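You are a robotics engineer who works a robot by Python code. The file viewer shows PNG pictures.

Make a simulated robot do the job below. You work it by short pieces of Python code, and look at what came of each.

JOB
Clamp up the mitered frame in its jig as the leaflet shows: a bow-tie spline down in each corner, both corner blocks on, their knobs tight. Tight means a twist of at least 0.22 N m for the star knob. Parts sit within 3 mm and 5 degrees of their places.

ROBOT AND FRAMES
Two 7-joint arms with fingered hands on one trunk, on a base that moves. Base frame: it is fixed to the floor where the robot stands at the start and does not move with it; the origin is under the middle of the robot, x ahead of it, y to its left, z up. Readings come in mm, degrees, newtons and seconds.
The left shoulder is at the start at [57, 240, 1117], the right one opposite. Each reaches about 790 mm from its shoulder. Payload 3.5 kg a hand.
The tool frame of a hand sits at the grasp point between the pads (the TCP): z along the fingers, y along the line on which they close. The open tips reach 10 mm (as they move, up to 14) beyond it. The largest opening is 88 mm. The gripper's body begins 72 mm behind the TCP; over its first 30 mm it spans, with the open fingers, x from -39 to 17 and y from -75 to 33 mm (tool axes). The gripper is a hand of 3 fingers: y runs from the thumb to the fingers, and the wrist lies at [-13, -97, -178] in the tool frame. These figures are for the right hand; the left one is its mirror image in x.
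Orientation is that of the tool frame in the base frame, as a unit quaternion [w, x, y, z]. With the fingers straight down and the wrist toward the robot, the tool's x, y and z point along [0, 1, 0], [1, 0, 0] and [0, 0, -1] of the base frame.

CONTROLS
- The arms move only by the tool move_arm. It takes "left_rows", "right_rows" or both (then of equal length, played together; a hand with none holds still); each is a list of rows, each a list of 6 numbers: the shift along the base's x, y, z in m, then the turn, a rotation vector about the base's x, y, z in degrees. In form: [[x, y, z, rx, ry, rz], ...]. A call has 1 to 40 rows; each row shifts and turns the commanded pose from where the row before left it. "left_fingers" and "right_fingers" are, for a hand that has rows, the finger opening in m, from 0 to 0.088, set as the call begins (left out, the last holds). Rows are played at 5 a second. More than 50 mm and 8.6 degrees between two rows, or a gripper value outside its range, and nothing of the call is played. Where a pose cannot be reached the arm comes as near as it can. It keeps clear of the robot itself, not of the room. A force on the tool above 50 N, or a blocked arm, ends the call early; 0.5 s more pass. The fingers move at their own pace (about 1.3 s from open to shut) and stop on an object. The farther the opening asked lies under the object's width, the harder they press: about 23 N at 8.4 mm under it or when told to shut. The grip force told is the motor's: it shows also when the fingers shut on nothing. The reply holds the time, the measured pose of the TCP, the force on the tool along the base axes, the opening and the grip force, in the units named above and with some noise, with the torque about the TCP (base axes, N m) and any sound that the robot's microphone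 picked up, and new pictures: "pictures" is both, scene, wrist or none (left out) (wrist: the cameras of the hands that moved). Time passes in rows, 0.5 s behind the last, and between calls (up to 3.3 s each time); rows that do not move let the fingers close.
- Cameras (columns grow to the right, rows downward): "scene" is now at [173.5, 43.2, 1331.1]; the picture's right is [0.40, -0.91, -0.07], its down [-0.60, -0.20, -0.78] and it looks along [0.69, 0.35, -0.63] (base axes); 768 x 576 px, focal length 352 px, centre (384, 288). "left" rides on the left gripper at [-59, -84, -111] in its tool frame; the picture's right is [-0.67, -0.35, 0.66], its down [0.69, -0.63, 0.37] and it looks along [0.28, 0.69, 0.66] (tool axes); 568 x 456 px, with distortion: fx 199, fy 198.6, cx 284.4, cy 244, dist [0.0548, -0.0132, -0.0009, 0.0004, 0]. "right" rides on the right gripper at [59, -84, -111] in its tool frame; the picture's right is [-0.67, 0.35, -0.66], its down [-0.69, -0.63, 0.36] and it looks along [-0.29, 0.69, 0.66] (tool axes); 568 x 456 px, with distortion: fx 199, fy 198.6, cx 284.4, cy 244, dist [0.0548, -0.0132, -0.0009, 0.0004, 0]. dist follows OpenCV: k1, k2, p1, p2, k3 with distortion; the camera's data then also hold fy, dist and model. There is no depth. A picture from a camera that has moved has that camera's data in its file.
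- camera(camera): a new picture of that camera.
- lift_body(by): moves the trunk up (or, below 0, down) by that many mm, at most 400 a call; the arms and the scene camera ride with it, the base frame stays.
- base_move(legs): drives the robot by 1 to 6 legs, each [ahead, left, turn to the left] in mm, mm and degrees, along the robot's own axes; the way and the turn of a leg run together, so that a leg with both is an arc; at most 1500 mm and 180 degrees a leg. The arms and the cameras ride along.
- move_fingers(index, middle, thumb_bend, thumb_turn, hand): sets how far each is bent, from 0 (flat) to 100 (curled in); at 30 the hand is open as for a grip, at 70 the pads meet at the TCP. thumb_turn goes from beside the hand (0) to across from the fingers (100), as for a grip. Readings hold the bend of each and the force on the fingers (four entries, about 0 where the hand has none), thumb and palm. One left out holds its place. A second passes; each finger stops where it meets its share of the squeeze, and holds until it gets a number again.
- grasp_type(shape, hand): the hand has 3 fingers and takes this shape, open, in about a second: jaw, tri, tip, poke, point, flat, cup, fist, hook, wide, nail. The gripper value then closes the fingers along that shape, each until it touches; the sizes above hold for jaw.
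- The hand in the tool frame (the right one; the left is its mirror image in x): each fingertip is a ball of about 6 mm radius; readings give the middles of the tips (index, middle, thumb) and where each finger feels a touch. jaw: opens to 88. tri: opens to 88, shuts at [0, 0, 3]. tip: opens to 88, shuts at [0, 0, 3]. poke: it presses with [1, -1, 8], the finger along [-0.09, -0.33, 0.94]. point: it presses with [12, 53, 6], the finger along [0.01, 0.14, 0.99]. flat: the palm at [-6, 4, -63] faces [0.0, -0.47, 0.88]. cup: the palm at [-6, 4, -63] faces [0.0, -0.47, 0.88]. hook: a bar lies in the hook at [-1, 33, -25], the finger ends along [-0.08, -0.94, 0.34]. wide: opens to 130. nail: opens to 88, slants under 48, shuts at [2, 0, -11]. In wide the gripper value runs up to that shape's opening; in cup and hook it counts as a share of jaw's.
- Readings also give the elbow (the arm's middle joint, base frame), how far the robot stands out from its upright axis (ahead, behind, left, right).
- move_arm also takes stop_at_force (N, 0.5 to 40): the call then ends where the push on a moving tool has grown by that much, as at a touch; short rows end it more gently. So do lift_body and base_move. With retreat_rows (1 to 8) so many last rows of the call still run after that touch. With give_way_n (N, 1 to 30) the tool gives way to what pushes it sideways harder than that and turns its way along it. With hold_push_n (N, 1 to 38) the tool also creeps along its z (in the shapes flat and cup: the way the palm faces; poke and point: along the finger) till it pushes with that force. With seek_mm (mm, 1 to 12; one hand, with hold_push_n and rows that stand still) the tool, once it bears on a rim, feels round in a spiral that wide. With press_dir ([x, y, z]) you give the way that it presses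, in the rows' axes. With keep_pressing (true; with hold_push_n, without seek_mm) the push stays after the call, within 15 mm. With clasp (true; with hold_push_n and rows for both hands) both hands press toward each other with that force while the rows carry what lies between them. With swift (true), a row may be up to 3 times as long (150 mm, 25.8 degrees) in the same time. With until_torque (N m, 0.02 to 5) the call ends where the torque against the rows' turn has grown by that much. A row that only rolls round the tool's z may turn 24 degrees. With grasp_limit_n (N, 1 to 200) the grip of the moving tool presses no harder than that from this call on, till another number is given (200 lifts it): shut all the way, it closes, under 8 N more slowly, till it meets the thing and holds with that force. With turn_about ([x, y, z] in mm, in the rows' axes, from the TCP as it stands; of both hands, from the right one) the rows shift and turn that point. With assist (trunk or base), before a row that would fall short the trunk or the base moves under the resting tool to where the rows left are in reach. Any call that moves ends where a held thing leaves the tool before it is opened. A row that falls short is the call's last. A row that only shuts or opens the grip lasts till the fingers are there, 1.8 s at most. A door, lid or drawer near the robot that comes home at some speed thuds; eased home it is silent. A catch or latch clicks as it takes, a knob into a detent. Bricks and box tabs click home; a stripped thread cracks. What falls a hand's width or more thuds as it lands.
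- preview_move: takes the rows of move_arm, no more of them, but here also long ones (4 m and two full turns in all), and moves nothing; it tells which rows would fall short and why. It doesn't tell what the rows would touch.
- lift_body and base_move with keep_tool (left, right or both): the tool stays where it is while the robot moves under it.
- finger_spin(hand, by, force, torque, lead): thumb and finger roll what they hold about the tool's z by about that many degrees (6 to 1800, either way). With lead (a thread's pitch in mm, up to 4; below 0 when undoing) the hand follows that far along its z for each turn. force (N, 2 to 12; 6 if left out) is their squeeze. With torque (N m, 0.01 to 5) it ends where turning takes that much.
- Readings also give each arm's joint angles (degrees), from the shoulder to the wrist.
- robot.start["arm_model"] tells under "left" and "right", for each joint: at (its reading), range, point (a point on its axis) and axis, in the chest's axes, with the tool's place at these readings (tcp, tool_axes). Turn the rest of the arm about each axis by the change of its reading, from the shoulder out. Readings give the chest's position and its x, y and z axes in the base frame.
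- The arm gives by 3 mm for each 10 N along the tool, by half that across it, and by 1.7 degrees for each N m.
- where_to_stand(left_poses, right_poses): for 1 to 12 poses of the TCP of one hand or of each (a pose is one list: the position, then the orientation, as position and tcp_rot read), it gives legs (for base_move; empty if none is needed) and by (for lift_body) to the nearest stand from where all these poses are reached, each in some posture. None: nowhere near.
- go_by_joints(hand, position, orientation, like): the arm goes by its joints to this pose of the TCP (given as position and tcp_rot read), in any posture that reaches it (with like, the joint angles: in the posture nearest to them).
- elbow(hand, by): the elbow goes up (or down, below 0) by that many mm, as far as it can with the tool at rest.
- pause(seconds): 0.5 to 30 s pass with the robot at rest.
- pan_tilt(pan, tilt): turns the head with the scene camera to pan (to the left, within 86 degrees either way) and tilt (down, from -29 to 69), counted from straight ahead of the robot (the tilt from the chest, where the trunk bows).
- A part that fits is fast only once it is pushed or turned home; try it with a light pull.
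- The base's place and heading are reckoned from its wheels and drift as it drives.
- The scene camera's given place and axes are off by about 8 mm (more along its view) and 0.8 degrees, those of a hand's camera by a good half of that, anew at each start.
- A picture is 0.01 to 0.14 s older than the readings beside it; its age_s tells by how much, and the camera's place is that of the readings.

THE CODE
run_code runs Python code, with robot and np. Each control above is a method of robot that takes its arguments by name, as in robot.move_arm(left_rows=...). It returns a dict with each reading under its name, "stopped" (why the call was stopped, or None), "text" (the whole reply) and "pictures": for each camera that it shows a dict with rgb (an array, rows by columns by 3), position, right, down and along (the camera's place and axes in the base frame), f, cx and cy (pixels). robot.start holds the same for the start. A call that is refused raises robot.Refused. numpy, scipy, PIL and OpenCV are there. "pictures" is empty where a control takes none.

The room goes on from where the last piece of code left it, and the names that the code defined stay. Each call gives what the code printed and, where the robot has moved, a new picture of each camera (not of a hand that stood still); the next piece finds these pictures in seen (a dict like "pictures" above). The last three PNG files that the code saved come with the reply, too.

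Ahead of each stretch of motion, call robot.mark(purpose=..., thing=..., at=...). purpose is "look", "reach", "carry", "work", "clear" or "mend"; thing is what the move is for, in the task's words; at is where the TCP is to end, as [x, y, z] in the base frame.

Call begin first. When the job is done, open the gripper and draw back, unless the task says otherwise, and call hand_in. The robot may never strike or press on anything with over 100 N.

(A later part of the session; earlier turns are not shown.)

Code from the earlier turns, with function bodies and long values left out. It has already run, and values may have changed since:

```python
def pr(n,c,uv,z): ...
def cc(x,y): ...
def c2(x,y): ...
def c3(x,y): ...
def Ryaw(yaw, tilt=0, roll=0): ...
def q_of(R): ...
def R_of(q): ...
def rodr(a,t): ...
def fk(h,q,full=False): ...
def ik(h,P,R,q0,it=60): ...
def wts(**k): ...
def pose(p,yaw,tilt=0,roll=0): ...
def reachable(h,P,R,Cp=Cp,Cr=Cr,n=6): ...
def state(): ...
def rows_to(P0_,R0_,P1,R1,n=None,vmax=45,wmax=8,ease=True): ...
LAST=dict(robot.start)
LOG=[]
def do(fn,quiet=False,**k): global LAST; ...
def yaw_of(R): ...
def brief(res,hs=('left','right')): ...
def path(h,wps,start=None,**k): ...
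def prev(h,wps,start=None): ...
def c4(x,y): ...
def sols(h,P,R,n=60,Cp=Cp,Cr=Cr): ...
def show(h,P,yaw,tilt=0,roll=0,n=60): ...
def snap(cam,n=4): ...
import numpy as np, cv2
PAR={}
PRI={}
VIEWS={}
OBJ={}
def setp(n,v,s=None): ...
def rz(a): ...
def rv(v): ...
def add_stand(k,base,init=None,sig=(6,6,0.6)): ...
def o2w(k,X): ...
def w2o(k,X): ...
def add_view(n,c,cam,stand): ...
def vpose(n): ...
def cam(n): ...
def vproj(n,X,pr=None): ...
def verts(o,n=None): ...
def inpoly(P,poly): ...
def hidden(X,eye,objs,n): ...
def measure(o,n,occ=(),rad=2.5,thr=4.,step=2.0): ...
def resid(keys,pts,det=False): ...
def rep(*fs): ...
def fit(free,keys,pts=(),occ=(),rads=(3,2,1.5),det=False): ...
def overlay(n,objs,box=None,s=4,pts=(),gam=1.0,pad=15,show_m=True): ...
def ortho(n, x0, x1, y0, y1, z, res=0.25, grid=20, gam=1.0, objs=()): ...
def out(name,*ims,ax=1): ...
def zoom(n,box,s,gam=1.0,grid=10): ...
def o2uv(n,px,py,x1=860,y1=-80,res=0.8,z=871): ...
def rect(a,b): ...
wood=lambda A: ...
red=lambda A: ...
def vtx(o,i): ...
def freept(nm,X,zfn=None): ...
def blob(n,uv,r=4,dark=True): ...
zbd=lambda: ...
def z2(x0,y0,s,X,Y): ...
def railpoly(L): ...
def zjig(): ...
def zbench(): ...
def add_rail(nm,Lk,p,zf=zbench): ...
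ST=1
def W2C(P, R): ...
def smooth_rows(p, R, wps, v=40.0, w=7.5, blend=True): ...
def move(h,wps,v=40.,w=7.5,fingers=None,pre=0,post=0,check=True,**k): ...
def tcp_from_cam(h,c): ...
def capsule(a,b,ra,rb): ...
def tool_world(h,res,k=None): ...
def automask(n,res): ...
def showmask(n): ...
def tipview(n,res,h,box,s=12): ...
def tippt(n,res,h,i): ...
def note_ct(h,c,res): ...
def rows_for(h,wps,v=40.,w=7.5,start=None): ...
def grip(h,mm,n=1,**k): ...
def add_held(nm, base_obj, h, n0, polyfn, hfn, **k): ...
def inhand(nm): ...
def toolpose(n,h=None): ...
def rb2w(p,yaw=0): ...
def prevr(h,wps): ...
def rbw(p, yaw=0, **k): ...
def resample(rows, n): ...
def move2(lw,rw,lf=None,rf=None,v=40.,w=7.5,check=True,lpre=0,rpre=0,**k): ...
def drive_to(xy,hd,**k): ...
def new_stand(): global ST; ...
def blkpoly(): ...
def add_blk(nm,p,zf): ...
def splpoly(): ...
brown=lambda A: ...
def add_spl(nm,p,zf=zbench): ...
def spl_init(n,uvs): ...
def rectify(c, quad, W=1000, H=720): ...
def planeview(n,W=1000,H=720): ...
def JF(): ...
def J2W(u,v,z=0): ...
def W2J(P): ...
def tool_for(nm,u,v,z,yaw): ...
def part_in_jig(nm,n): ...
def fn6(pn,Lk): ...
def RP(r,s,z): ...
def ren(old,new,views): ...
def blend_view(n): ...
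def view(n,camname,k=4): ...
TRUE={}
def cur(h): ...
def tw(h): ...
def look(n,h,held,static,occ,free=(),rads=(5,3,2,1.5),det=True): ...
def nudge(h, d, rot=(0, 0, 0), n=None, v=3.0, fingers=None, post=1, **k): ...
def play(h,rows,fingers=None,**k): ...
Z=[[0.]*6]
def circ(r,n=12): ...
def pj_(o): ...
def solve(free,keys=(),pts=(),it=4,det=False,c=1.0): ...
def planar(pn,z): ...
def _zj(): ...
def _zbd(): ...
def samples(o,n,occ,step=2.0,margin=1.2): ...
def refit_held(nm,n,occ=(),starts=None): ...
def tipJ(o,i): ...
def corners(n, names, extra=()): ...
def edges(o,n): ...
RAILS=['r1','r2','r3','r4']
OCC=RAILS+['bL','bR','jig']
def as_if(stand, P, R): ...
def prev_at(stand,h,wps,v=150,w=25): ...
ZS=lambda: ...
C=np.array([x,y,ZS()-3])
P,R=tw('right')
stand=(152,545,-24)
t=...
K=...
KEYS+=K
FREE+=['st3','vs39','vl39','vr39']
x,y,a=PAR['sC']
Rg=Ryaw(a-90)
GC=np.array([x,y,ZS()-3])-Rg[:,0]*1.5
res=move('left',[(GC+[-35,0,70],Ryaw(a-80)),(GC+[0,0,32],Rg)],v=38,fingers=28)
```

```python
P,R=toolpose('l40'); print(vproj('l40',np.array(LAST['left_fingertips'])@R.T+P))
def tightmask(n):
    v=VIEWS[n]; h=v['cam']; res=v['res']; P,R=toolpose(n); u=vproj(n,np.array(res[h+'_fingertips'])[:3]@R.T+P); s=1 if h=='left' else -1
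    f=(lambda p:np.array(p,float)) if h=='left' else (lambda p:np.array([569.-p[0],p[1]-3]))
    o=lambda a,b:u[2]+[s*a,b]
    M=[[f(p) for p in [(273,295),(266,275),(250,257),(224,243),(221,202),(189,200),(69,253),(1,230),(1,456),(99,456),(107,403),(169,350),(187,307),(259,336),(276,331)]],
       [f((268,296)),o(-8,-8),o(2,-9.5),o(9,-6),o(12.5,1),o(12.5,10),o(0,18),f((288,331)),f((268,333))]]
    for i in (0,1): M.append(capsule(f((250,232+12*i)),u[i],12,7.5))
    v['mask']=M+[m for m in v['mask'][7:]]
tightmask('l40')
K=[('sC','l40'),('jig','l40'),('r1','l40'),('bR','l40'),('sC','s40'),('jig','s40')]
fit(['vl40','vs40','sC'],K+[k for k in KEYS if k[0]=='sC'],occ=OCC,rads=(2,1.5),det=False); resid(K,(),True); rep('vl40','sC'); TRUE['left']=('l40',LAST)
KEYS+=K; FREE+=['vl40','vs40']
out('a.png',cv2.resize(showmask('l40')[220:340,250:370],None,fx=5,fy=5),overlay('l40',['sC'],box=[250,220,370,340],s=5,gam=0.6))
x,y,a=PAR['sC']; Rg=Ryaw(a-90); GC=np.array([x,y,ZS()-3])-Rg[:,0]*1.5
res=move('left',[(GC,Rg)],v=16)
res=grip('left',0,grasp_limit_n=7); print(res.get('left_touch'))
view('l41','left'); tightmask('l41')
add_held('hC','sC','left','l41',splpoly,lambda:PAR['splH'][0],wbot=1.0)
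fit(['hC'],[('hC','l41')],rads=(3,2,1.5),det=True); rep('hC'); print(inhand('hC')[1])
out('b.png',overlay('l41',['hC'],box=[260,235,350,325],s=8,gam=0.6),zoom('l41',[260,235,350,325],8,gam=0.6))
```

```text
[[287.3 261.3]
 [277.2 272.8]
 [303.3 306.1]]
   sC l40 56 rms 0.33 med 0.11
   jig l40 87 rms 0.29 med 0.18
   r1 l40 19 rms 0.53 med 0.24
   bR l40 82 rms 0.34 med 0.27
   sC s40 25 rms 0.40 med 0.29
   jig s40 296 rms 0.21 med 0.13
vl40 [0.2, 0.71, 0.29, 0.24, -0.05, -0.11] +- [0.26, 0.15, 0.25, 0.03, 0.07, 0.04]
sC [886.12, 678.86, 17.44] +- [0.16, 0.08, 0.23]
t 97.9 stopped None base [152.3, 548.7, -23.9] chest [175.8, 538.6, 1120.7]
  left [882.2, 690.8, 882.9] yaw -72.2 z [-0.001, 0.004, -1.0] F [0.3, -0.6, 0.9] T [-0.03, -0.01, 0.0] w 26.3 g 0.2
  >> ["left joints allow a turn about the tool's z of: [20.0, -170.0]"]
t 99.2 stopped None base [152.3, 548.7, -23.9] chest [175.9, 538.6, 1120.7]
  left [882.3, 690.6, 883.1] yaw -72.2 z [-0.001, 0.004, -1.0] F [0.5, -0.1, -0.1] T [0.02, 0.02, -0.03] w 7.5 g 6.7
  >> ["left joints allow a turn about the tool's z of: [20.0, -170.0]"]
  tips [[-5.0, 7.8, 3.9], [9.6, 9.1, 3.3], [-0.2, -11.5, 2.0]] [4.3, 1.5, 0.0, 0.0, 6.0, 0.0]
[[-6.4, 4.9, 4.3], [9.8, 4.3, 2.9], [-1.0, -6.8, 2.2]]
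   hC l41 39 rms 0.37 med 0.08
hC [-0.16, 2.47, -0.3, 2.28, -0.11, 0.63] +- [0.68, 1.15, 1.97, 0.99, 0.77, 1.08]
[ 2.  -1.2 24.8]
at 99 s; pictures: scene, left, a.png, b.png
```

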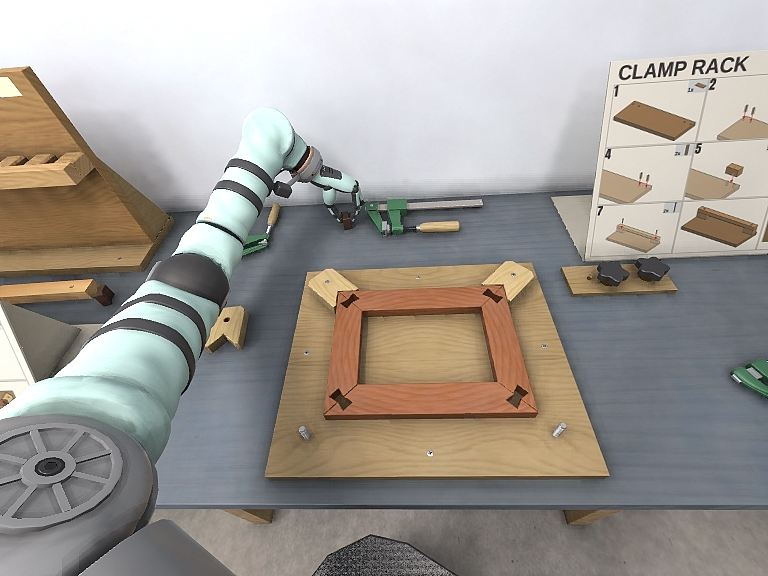

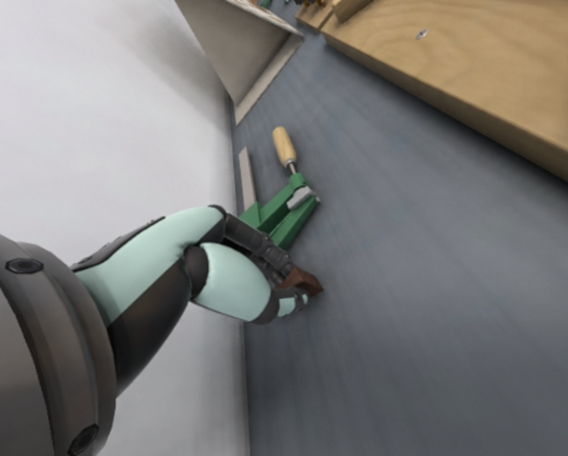

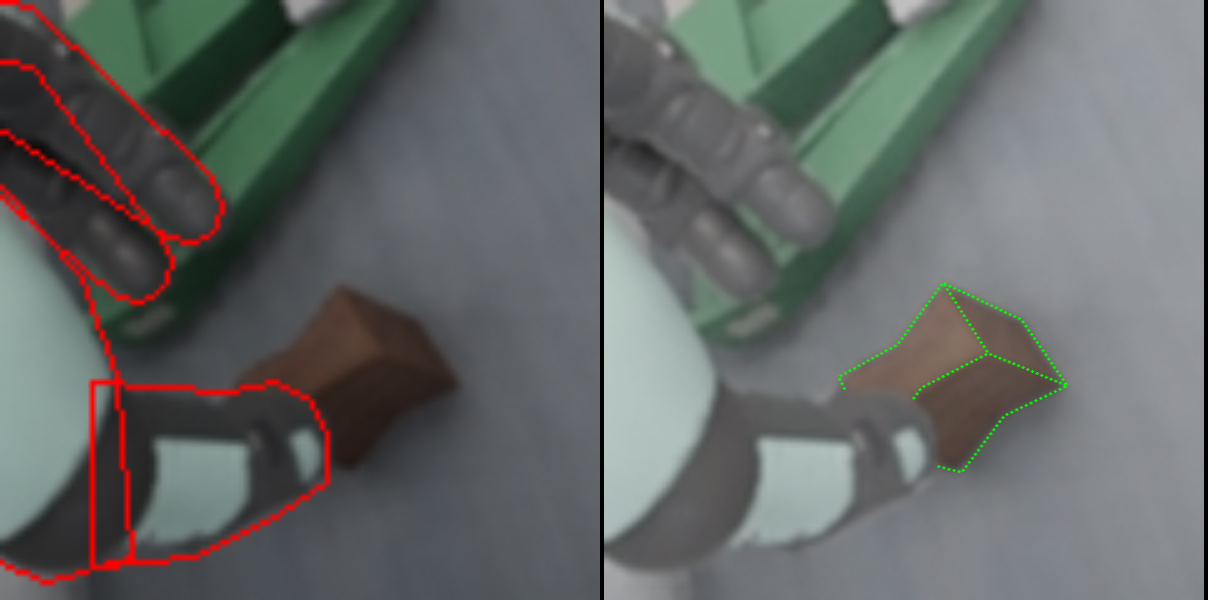

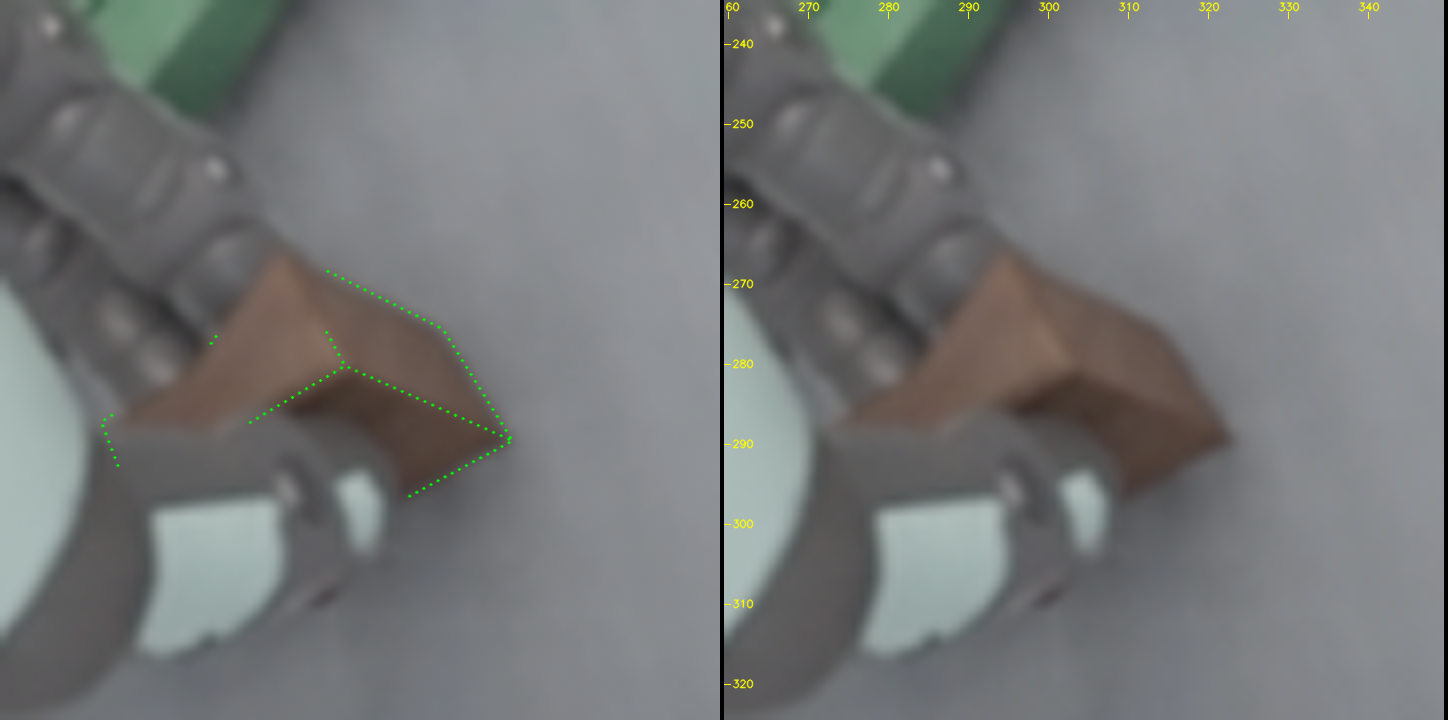

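```python
def tightmask(n):
    v=VIEWS[n]; h=v['cam']; res=v['res']; P,R=toolpose(n); u=vproj(n,np.array(res[h+'_fingertips'])[:3]@R.T+P); s=1 if h=='left' else -1
    f=(lambda p:np.array(p,float)) if h=='left' else (lambda p:np.array([569.-p[0],p[1]-3]))
    o=lambda a,b:u[2]+[s*a,b]
    M=[[f(p) for p in [(276,290),(270,272),(250,255),(224,243),(221,202),(189,200),(69,253),(1,230),(1,456),(99,456),(107,403),(169,350),(187,307),(259,330),(276,325)]],
       [o(-30,-8),o(-8,-9),o(2,-10),o(9,-6.5),o(12.5,1),o(12.5,10),o(3,18),o(-14,26),o(-30,28)]]
    v['mask_held']=M; v['mask']=M+[capsule(f((250,232+12*i)),u[i],12,7.5) for i in (0,1)]
_samples=samples
def samples(o,n,occ,step=2.0,margin=1.2):
    v=VIEWS[n]
    if OBJ[o].get('held') and 'mask_held' in v:
        m=v['mask']; v['mask']=v['mask_held']
        try: return _samples(o,n,occ,step,margin)
        finally: v['mask']=m
    if OBJ[o].get('held') and v['cam']=='scene' and 'mask_tips' in v:
        m=v['mask']; v['mask']=v['mask_tips']
        try: return _samples(o,n,occ,step,margin)
        finally: v['mask']=m
    return _samples(o,n,occ,step,margin)
def tipsmask(n,h):
    v=VIEWS[n]; res=v['res']; P,R=toolpose(n,h); e,Rv=vpose(n); M=[]; sx=1 if h=='right' else -1
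    tips=np.array(res[h+'_fingertips'])[:3]
    for i,t in enumerate(tips):
        k=t+([0,12,-22] if i<2 else [0,-18,-20]); X=np.array([t,k])@R.T+P; u=vproj(n,X); z=(X[0]-e)@Rv[:,2]; r=v['c']['f']/z
        M.append(capsule(u[0],u[1],(6.5 if i<2 else 8)*r+0.8,9*r+0.8))
    v['mask_tips']=M
tightmask('l41'); view('s41','scene'); VIEWS['s41']['mate']={'left':'l41'}
K=[('jig','l41'),('r1','l41'),('bR','l41')]+[(o,'s41') for o in RAILS+['jig']]
PRI['vl41']=(np.zeros(6),np.array([.6,.6,.6,.15,.15,.15]))
fit(['vl41','vs41'],K,occ=OCC,rads=(2,1.5)); rep('vl41','vl40'); print('tool z',toolpose('l41')[0]-GC)
add_held('hC','sC','left','l41',splpoly,lambda:PAR['splH'][0],wbot=1.0); PRI['hC']=(np.zeros(6),np.array([2,3,.25,2,2,3])); PAR['hC'][1]=2
tipsmask('s41','left')
fit(['hC'],[('hC','l41'),('hC','s41')],rads=(2,1.5,1.2),det=True); rep('hC'); print(inhand('hC')[1]); TRUE['left']=('l41',LAST)
out('a.png',overlay('l41',['hC'],box=[260,235,350,325],s=7,gam=0.6),overlay('s41',['hC'],box=[325,200,370,245],s=14,gam=0.6))
def pocket(c):
    a,b=dict(FL=('r1','r2'),NL=('r2','r3'),NR=('r3','r4'),FR=('r4','r1'))[c]
    A=verts(a); B=verts(b); ea=(A[2]+A[3])/2; eb=(B[8]+B[9])/2; ce=W2J((ea+eb)/2)
    ax=(A[2]+A[3]-A[1]-A[4])-(B[8]+B[9]-B[7]-B[10]); h1=np.degrees(np.arctan(ax[1]/ax[0])); h2=np.degrees(np.arctan((ea-eb)[1]/(ea-eb)[0]))
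    return ce,(h1+h2)/2-PAR['jig'][2]
ce,hd=pocket('FR'); print(ce,hd)
Pt,Rt=tool_for('hC',ce[0],ce[1],ce[2]+5,hd); print(yaw_of(Rt))
P,R=tw('left')
robot.mark(purpose="carry",thing="bow-tie spline (back right corner)",at=list(w2o(ST,Pt-[0,0,20])))
res=move('left',[(P+[0,0,25],R),(P+[-12,-8,60],R),(Pt+[20,25,25],rz(-3)@Rt),(Pt+[0,0,10],Rt),(Pt,Rt)],v=32,post=1)
print(res['left_finger forces'],res.get('left_touch'))
view('l42','left'); tightmask('l42'); view('s42','scene'); VIEWS['s42']['mate']={'left':'l42'}
out('b.png',overlay('l42',['hC','r1','r4','bR'],box=[250,225,370,345],s=6,gam=0.6),zoom('l42',[250,225,370,345],6,gam=0.6))
```

```text
vl41 [-0.2, 0.67, 0.77, 0.1, -0.05, 0.12] +- [0.5, 0.49, 0.47, 0.04, 0.11, 0.09]
vl40 [0.2, 0.71, 0.29, 0.24, -0.05, -0.11] +- [0.26, 0.15, 0.25, 0.03, 0.07, 0.04]
tool z [-0.1  0.8  0.5]
   hC l41 53 rms 0.21 med 0.10
   hC s41 9 rms 0.59 med 0.37
hC [0.38, 2.44, 0.07, 1.31, -0.44, 0.63] +- [0.2, 0.29, 0.24, 0.67, 0.54, 0.74]
[ 1.7 -1.6 24. ]
[  80.2 -110.4   18.2] 44.88114341339459
-42.208612775898295
t 103.1 stopped None base [152.3, 548.7, -23.9] chest [174.9, 538.3, 1120.6]
  left [675.5, 426.8, 924.8] yaw -41.6 z [0.011, -0.024, -1.0] F [-0.3, 0.2, -0.5] T [-0.01, 0.0, -0.01] w 5.6 g 7.5
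  >> ["left joints allow a turn about the tool's z of: [130.0, -40.0]"]
[4.7, 2.2, 0.1, 0.0, 6.7, 0.1] [[-5.6, 4.1, 3.7], [10.4, 5.0, 3.0], [-1.0, -7.4, 2.5]]
at 103 s; pictures: scene, left, a.png, b.png
```

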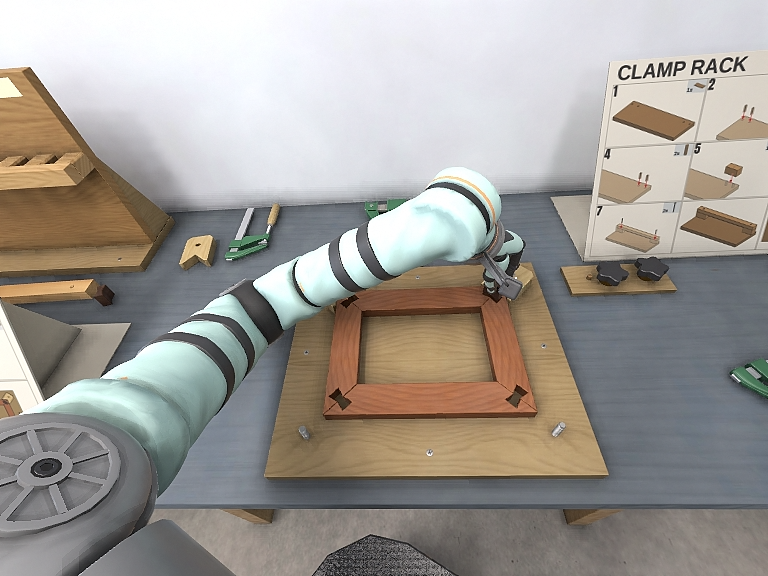

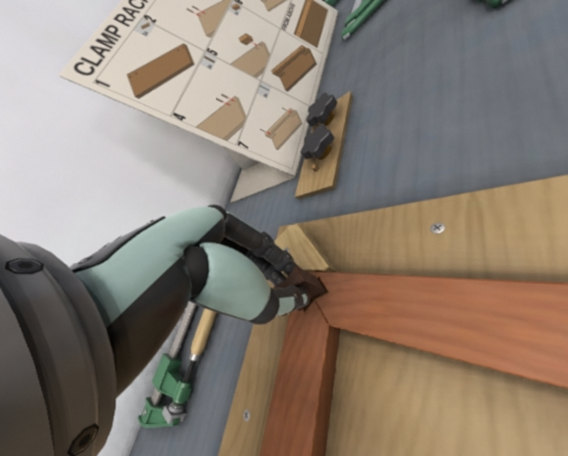

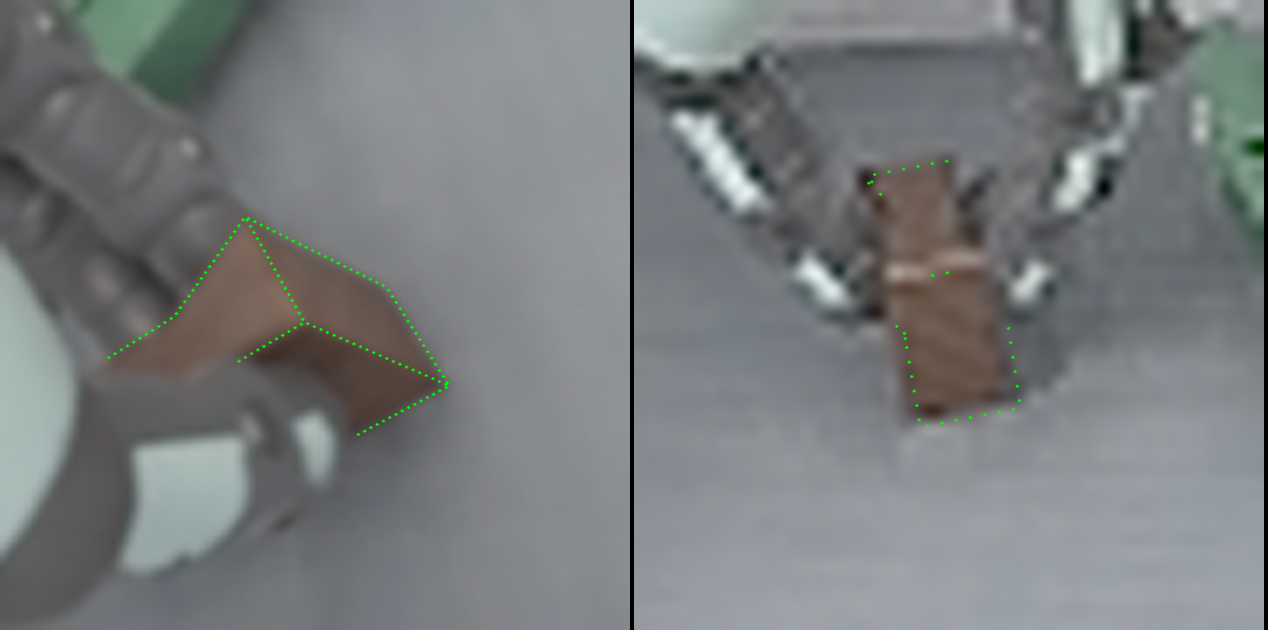

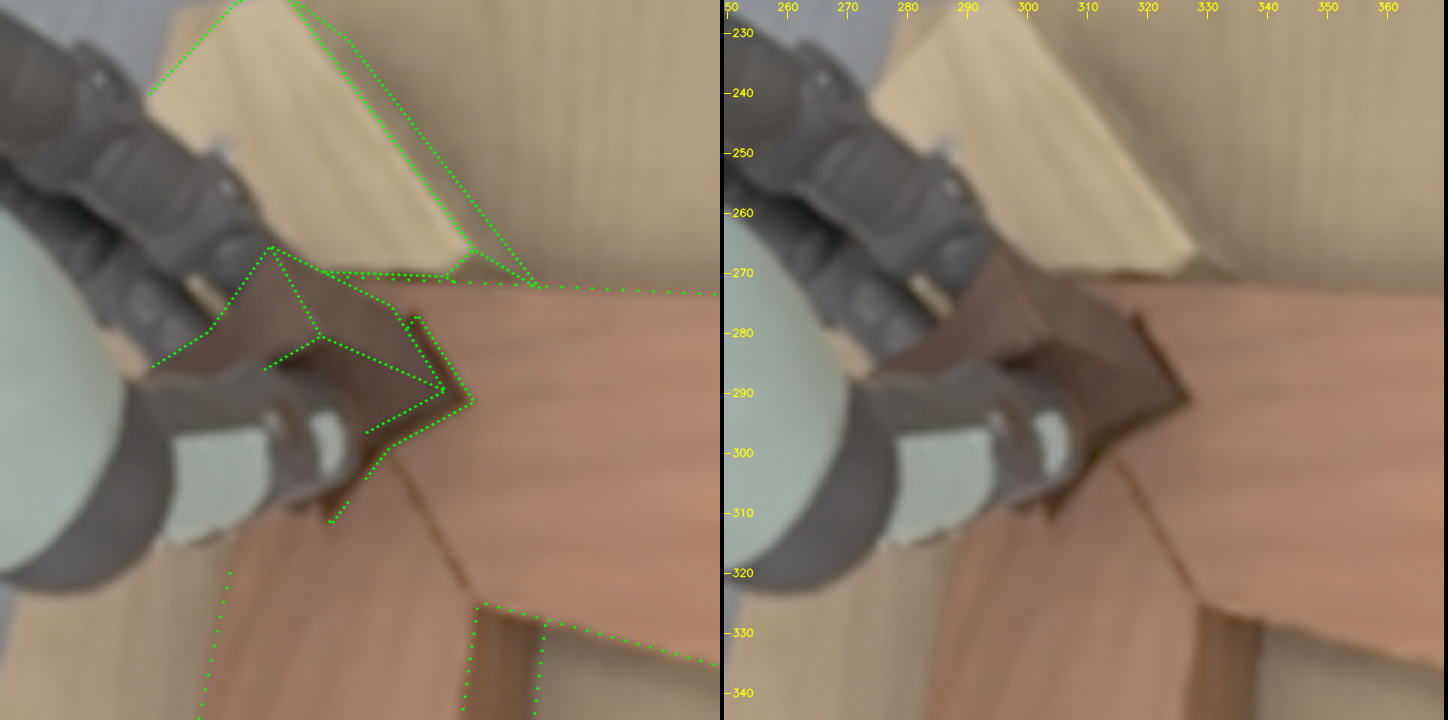

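```python
PRI['hC']=(PAR['hC'].copy(),np.array([.3,.5,.25,1,1,1]))
K=[(o,'l42') for o in ['r1','r4','bR','jig']]
fit(['vl42'],K,occ=OCC+['hC'],rads=(2,1.5,1.2),det=True); rep('vl42'); TRUE['left']=('l42',LAST)
fit(['hC'],[('hC','l42')],rads=(1.2,1.0),det=True); rep('hC')
print('spline',np.round(part_in_jig('hC','l42'),2).tolist(),'pocket',ce.round(2).tolist(),hd)
out('b.png',overlay('l42',['hC','r1','r4','bR'],box=[280,255,340,320],s=11,gam=0.5),zoom('l42',[280,255,340,320],11,gam=0.5))
```

```text
r1 l42 72 rms 0.29 med 0.15
   r4 l42 91 rms 0.53 med 0.41
   bR l42 66 rms 0.50 med 0.29
   jig l42 64 rms 0.17 med 0.11
vl42 [0.2, 0.11, -0.16, 0.02, 0.05, -0.0] +- [0.17, 0.2, 0.18, 0.06, 0.06, 0.04]
   hC l42 47 rms 0.30 med 0.14
hC [0.27, 2.66, 0.02, 1.58, -1.39, 0.28] +- [0.19, 0.28, 0.23, 0.63, 0.55, 0.66]
spline [79.12, -110.37, 24.61, 44.66, -0.69, 0.05] pocket [80.15, -110.41, 18.21] 44.88114341339459
at 103 s; pictures: b.png
```

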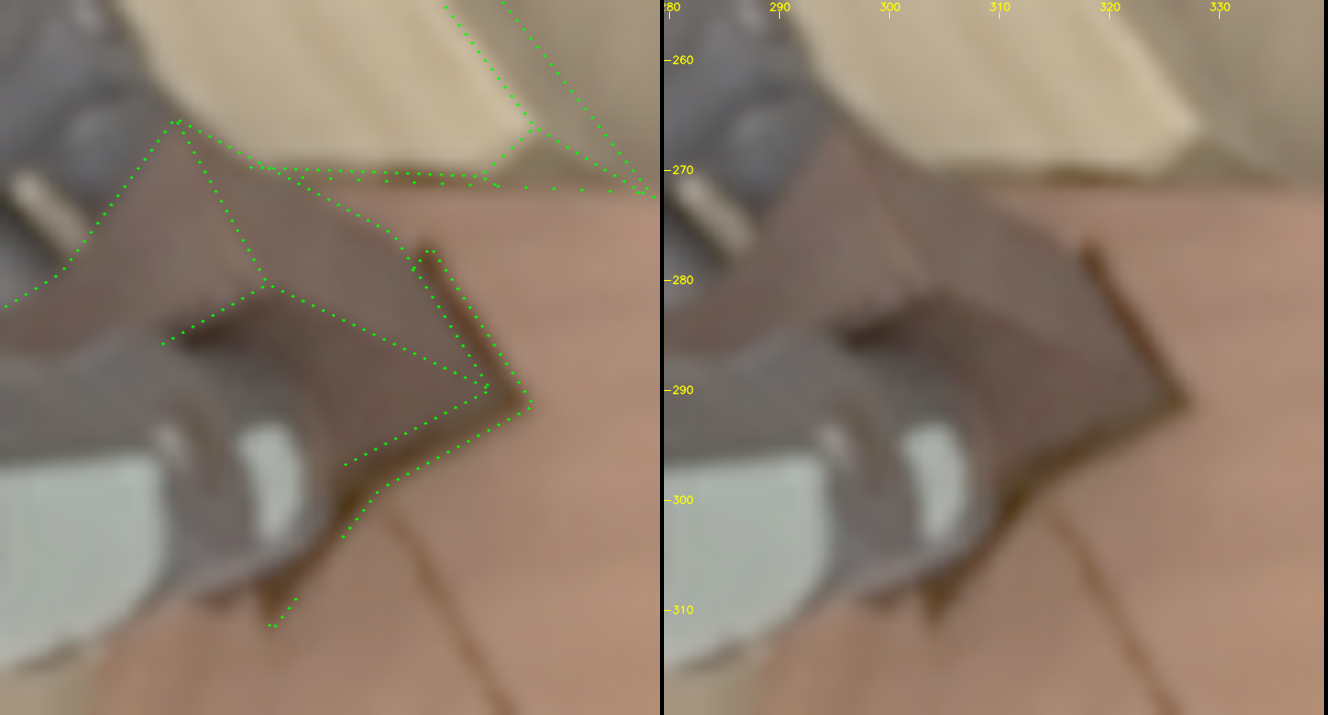

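```python
KEYS+=K; FREE+=['vl42']
pj=part_in_jig('hC','l42'); d=np.r_[ce[:2]-pj[:2],0]
rows=nudge('left',d+[0,0,-2],[0,0,hd-pj[3]],n=1)+nudge('left',[0,0,-7],v=1.5)+nudge('left',[0,0,-11],v=3)
res=play('left',rows,stop_at_force=3)
view('l43','left'); tightmask('l43')
K=[(o,'l43') for o in ['r1','r4','bR','jig']]
fit(['vl43'],K,occ=OCC+['hC'],rads=(3,1.5,1.2)); TRUE['left']=('l43',LAST)
print('spline',np.round(part_in_jig('hC','l43'),2).tolist())
out('b.png',overlay('l43',['hC','r1','r4','bR'],box=[270,245,340,320],s=9,gam=0.5),zoom('l43',[270,245,340,320],9,gam=0.5))
```

```text
t 105.0 stopped stopped in row 7 (left hand): the force on the tool changed by as much as was asked; the commanded pose now lies on the row's line, as far along as the tool got base [152.3, 548.7, -23.9] chest [174.8, 538.3, 1120.6]
  left [677.0, 426.0, 917.4] yaw -41.6 z [0.008, -0.023, -1.0] F [0.5, -0.1, -0.2] T [-0.01, 0.03, -0.03] w 6.2 g 7.0
  >> ["left joints allow a turn about the tool's z of: [140.0, -40.0]", "stopped in row 7 (left hand): the force on the tool changed by as much as was asked; the commanded pose now lies on the row's line, as far along as the tool got"]
  ff [4.9, 2.0, 0.1, 0.1, 6.9, 0.0] mean None
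spline [79.94, -110.95, 17.26, 44.63, -0.63, 0.16]
at 105 s; pictures: scene, left, b.png
```

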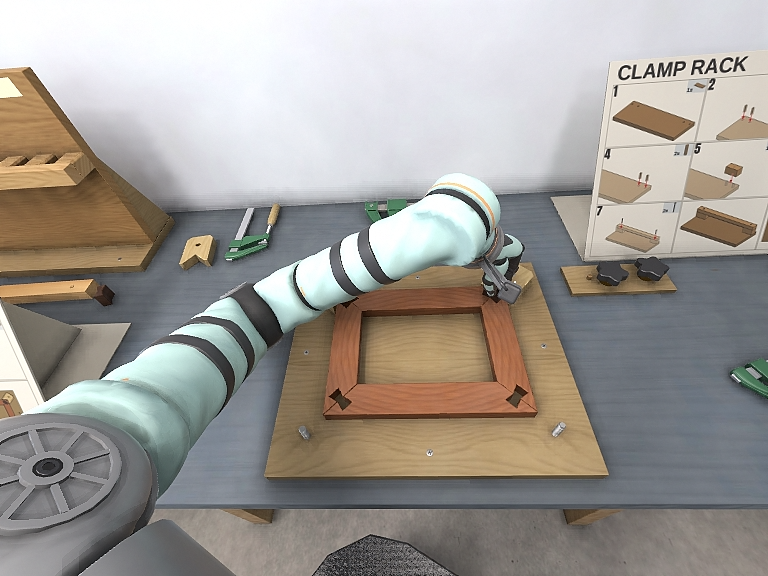

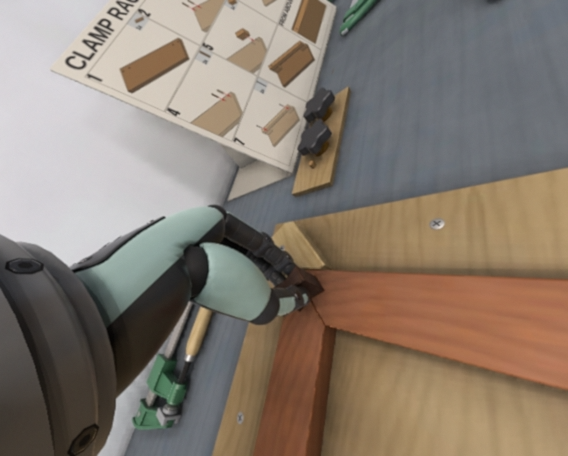

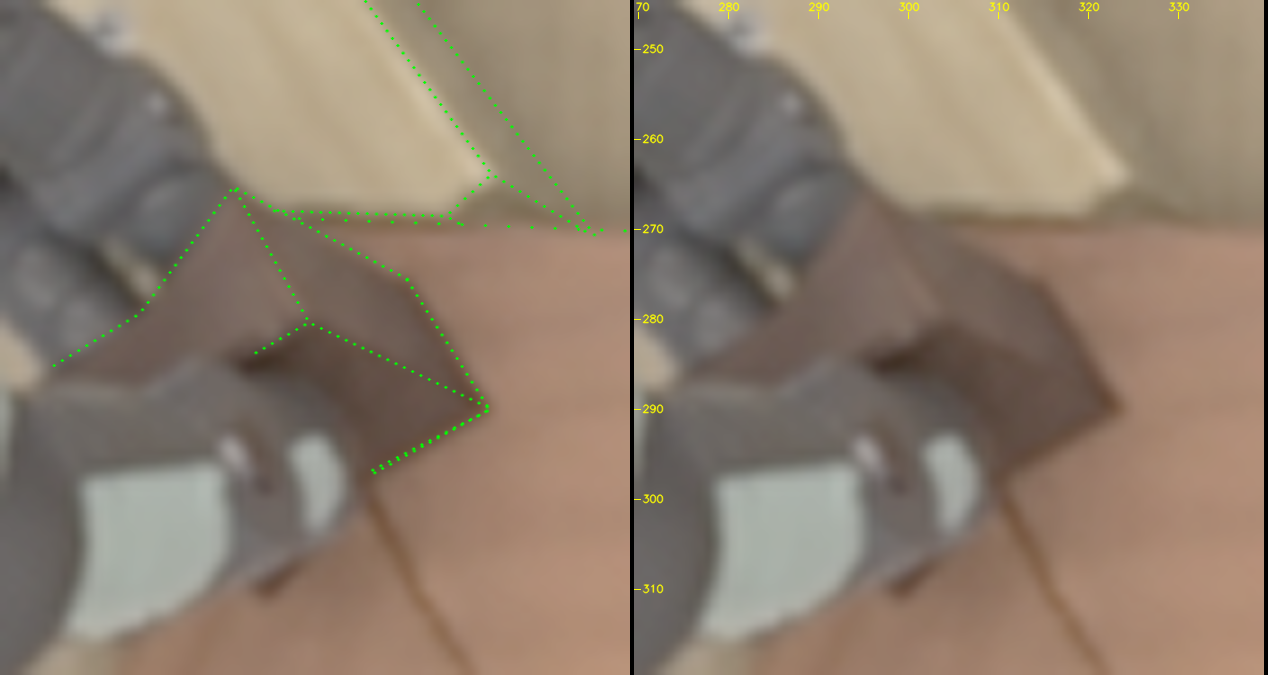

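```python
pj=part_in_jig('hC','l43'); d=np.r_[ce[:2]-pj[:2],0]
rows=nudge('left',d+[0,0,0.6],[0,0,hd-pj[3]],n=1)+Z+nudge('left',[0,0,-4],v=1)+nudge('left',[0,0,-9.5],v=2.5)
res=play('left',rows,stop_at_force=4)
view('l44','left'); tightmask('l44')
K=[(o,'l44') for o in ['r1','r4','bR','jig']]
fit(['vl44'],K,occ=OCC+['hC'],rads=(3,1.5,1.2)); TRUE['left']=('l44',LAST)
print('spline',np.round(part_in_jig('hC','l44'),2).tolist())
out('b.png',overlay('l44',['hC','r1','r4','bR'],box=[270,245,340,320],s=9,gam=0.5),zoom('l44',[270,245,340,320],9,gam=0.5))
```

```text
t 106.8 stopped stopped in row 6 (left hand): the force on the tool changed by as much as was asked; the commanded pose now lies on the row's line, as far along as the tool got base [152.3, 548.7, -23.9] chest [175.0, 538.3, 1120.6]
  left [675.2, 426.4, 916.5] yaw -41.1 z [0.012, -0.021, -1.0] F [1.1, 0.0, 0.5] T [0.02, 0.01, -0.01] w 6.5 g 6.8
  >> ["left joints allow a turn about the tool's z of: [140.0, -40.0]", "stopped in row 6 (left hand): the force on the tool changed by as much as was asked; the commanded pose now lies on the row's line, as far along as the tool got"]
  ff [5.2, 2.2, 0.1, 0.0, 7.0, 0.1] mean None
spline [80.03, -111.08, 16.58, 45.05, -0.68, 0.22]
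at 107 s; pictures: scene, b.png
```

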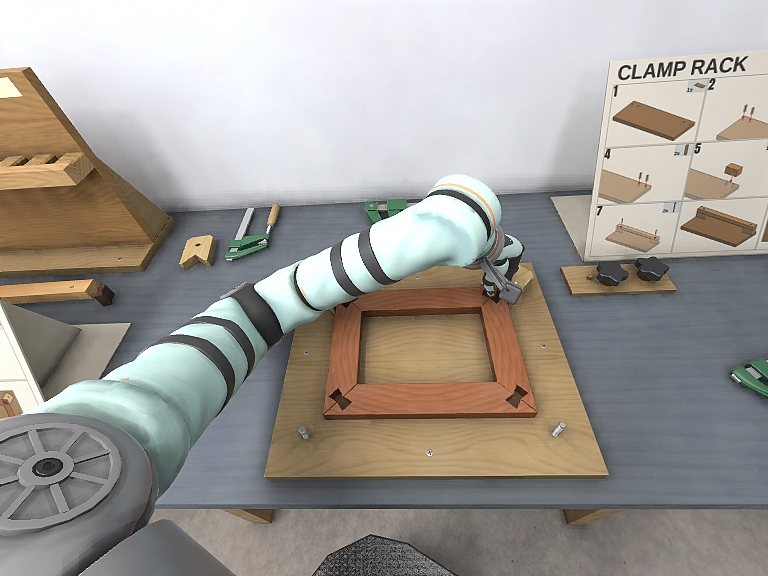

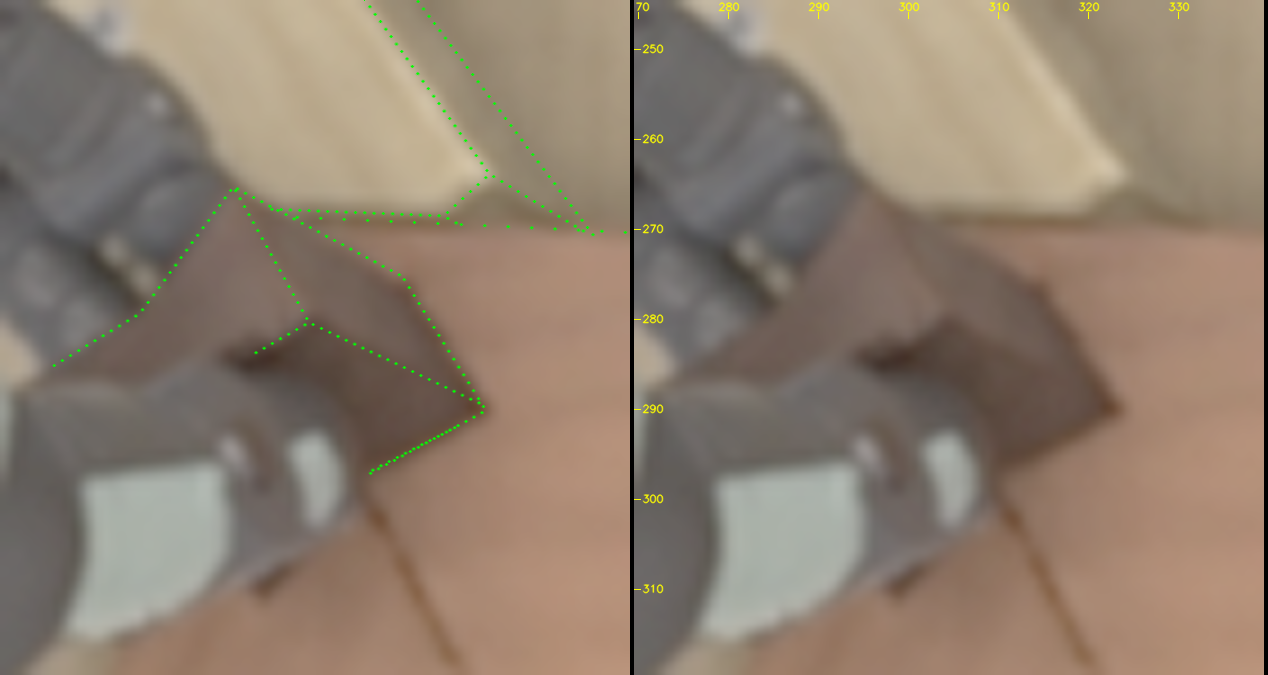

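```python
save_hC=PAR['hC'].copy(); spri=PRI['hC']
OBJ['hC']['bot']=False
for n in ('l41','l42','l43','l44'):
    PAR['hC']=save_hC.copy(); PRI['hC']=(save_hC.copy(),np.array([.3,.3,3,1.5,1.5,1.5]))
    fit(['hC'],[('hC',n)],occ=['r1','r4'] if n!='l41' else [],rads=(2,1.5,1.2),det=True); rep('hC'); print(np.round(part_in_jig('hC',n),2).tolist())
OBJ['hC']['bot']=True; PAR['hC']=save_hC; PRI['hC']=spri
view('s44','scene'); VIEWS['s44']['mate']={'left':'l44'}; view('r44','right')
ims=[zoom(n,[280,255,335,315],7,gam=0.45) for n in ('l41','l42','l43','l44')]
out('a.png',*ims)
out('b.png',zoom('s42',[470,265,520,315],10,gam=0.6),zoom('s44',[470,265,520,315],10,gam=0.6),zoom('r44',[190,40,250,100],8.3,gam=0.6))
print(LOG[-1][2]['text'][:700])
```

```text
hC l41 40 rms 0.23 med 0.15
hC [0.31, 2.67, 0.25, 1.6, -0.55, 0.6] +- [0.22, 0.28, 0.66, 1.0, 0.68, 0.73]
[307.92, 136.51, -16.99, 14.2, -0.56, 1.6]
   hC l42 34 rms 0.32 med 0.12
hC [0.31, 2.68, -0.01, 1.72, -1.64, 0.09] +- [0.23, 0.28, 0.7, 1.02, 0.76, 0.81]
[79.13, -110.32, 24.58, 44.47, -0.94, 0.19]
   hC l43 34 rms 0.35 med 0.19
hC [0.35, 2.7, -0.19, 1.98, -1.78, 0.86] +- [0.23, 0.28, 0.68, 1.05, 0.73, 0.84]
[79.97, -110.87, 17.05, 45.2, -1.01, 0.55]
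   hC l44 36 rms 0.41 med 0.22
hC [0.34, 2.68, -0.06, 1.97, -2.18, 0.81] +- [0.23, 0.28, 0.69, 1.04, 0.75, 0.83]
[80.06, -111.01, 16.5, 45.58, -1.46, 0.6]
time: 106.8
left_position: [675.2, 426.4, 916.5]
left_tcp_rot: [0.012, 0.91, 0.414, 0.001]
left_ft_force: [1.1, 0.0, 0.5]
left_torque: [0.02, 0.01, -0.01]
left_width: 6.5
left_grasp_force: 6.8
left_shape: jaw
left_bend: [68.0, 68.0, 66.0, 100.0]
left_finger forces: [5.2, 2.2, 0.1, 0.0, 7.0, 0.1]
left_fingertips: [[-5.0, 7.8, 3.9], [9.6, 9.1, 3.3], [-0.6, -10.0, 2.6]]
left_touch: [[-5.9, 3.6, 4.0], [9.5, 3.6, 3.1], [-0.6, -6.7, 1.8]]
left_joint angles: [54.2, 35.8, -31.3, 114.0, 72.8, -112.3, 76.7]
left_elbow: [573.0, 754.7, 960.8]
right_position: [462.7, 85.6, 999.7]
right_tcp_rot: [0.0, 0.563, 0.826, -0.003]
right_ft_force: [0.2, 0.2, -0.1]
right_torque: [0.0, -0.03, -0.01]
right_width: 53.
at 107 s; pictures: a.png, b.png
```

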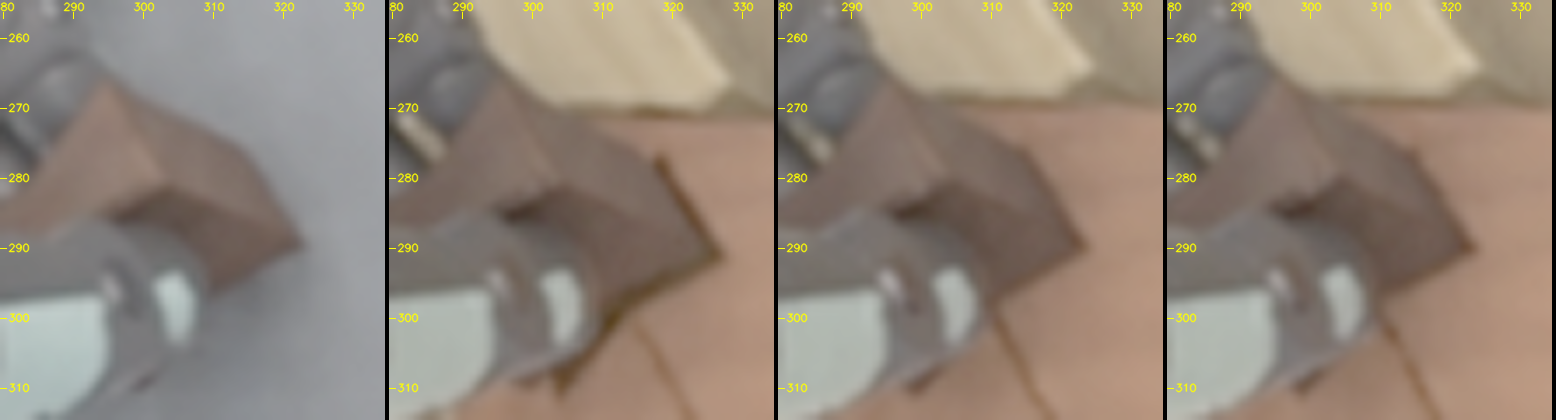

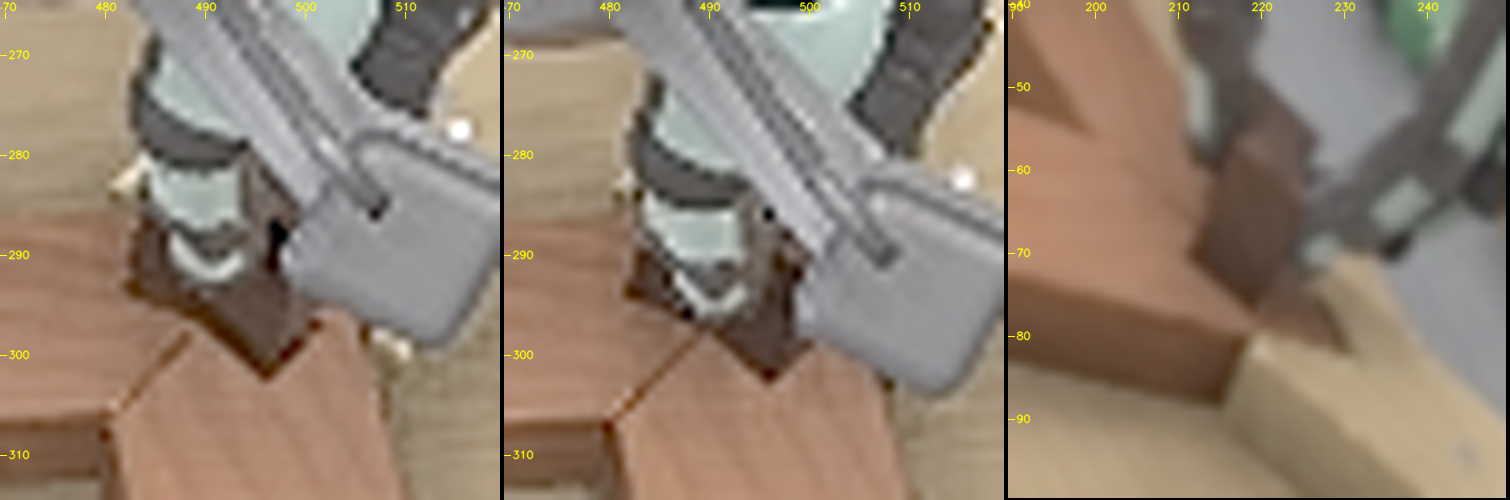

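```python
robot.mark(purpose="work",thing="bow-tie spline (back right corner)",at=list(np.array(LAST['left_position'])-[0,0,14]))
res=play('left',Z*8,hold_push_n=7)
view('l45','left'); tightmask('l45')
K=[(o,'l45') for o in ['r1','r4','bR','jig']]
fit(['vl45'],K,occ=OCC+['hC'],rads=(3,1.5,1.2)); TRUE['left']=('l45',LAST)
print('spline',np.round(part_in_jig('hC','l45'),2).tolist(),res['left_fingertips'],res.get('left_touch'))
out('b.png',overlay('l45',['hC','r1','r4','bR'],box=[270,245,340,320],s=9,gam=0.5),zoom('l45',[270,245,340,320],9,gam=0.5))
```

```text
t 108.6 stopped None base [152.3, 548.7, -23.9] chest [174.4, 537.6, 1121.4]
  left [675.8, 426.1, 905.9] yaw -41.1 z [0.012, -0.021, -1.0] F [-1.1, 0.6, 6.0] T [0.04, 0.1, 0.0] w 4.9 g 6.8
  >> ["left joints allow a turn about the tool's z of: [140.0, -40.0]"]
  ff [5.2, 1.8, 0.0, 0.1, 13.8, 0.0] mean [0.41, -0.24, 2.65]
spline [80.02, -110.6, 6.43, 45.0, -0.6, 0.26] [[-5.0, 7.8, 3.9], [9.6, 9.1, 3.3], [0.1, -10.5, 2.7]] [[-6.1, 3.6, 4.2], [10.0, 5.4, 3.4], [-0.4, -9.6, 6.3]]
at 109 s; pictures: scene, left, b.png
```

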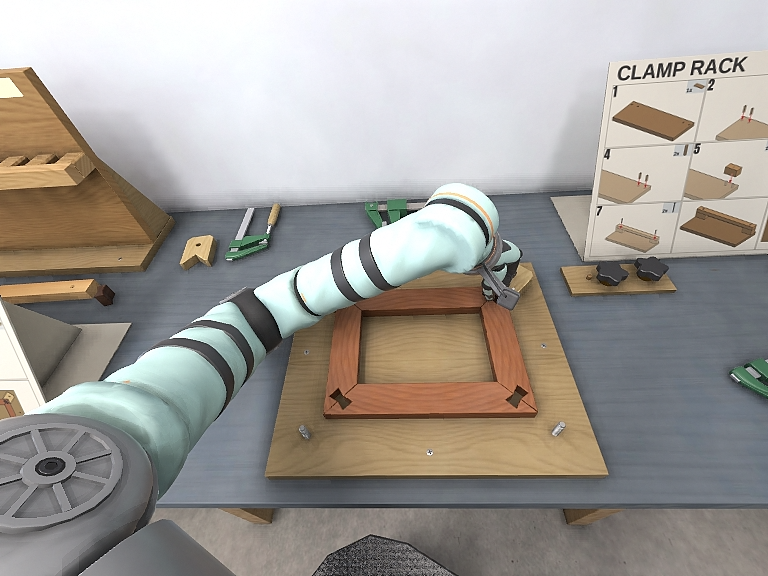

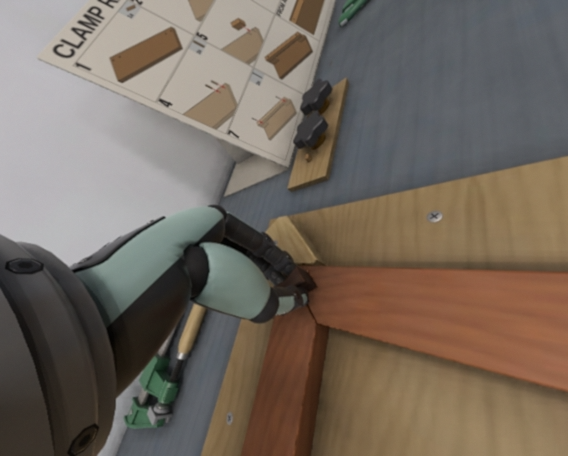

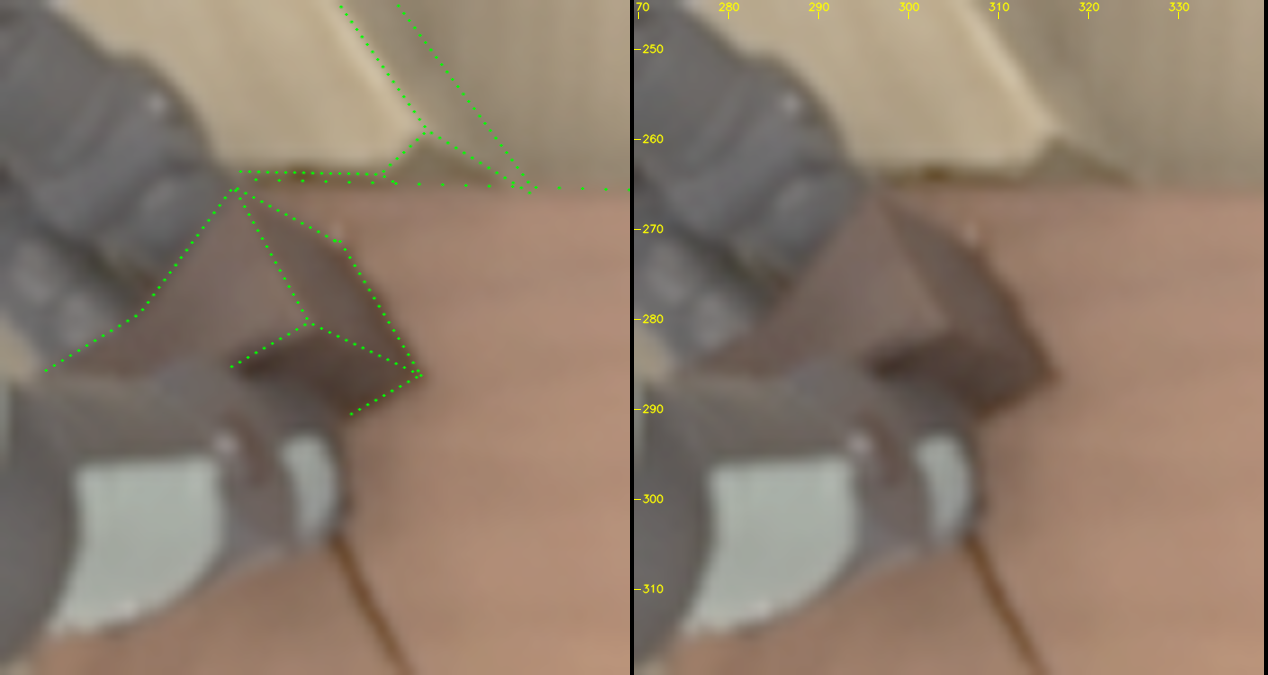

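```python
res=play('left',nudge('left',[0,0,2.5],n=1)+Z+Z+nudge('left',[0,0,20],n=2),fingers=22)
view('l46','left'); tightmask('l46'); view('s46','scene')
K=[(o,'l46') for o in ['r1','r4','bR','jig']]
def add_seated(nm,c,z0=0.):
    ce,hd=pocket(c); setp(nm,[ce[0],ce[1],hd,z0],[.4,.4,1.5,10])
    OBJ[nm]=dict(fn=lambda n:(splpoly(),PAR['splH'][0],rz(PAR[nm][2]+PAR['jig'][2]),J2W(PAR[nm][0],PAR[nm][1],PAR[nm][3]+PAR['gz'][0])),col=brown,bot=False,novert=(1,4))
add_seated('pFR','FR',0)
fit(['vl46'],K,occ=OCC+['pFR'],rads=(3,1.5,1.2)); TRUE['left']=('l46',LAST)
out('a.png',overlay('l46',['pFR','r1','r4','bR'],box=[275,245,345,320],s=9,gam=0.5),zoom('l46',[275,245,345,320],9,gam=0.5))
```

```text
t 110.0 stopped None base [152.3, 548.7, -23.9] chest [175.7, 539.3, 1119.6]
  left [676.0, 425.9, 926.9] yaw -41.0 z [0.012, -0.021, -1.0] F [0.4, 0.6, -0.3] T [0.0, -0.01, 0.02] w 19.9 g 0.1
  >> ["left joints allow a turn about the tool's z of: [130.0, -40.0]"]
  ff [0.0, 0.0, 0.1, 0.0, 0.0, 0.0] mean None
at 110 s; pictures: scene, left, a.png
```

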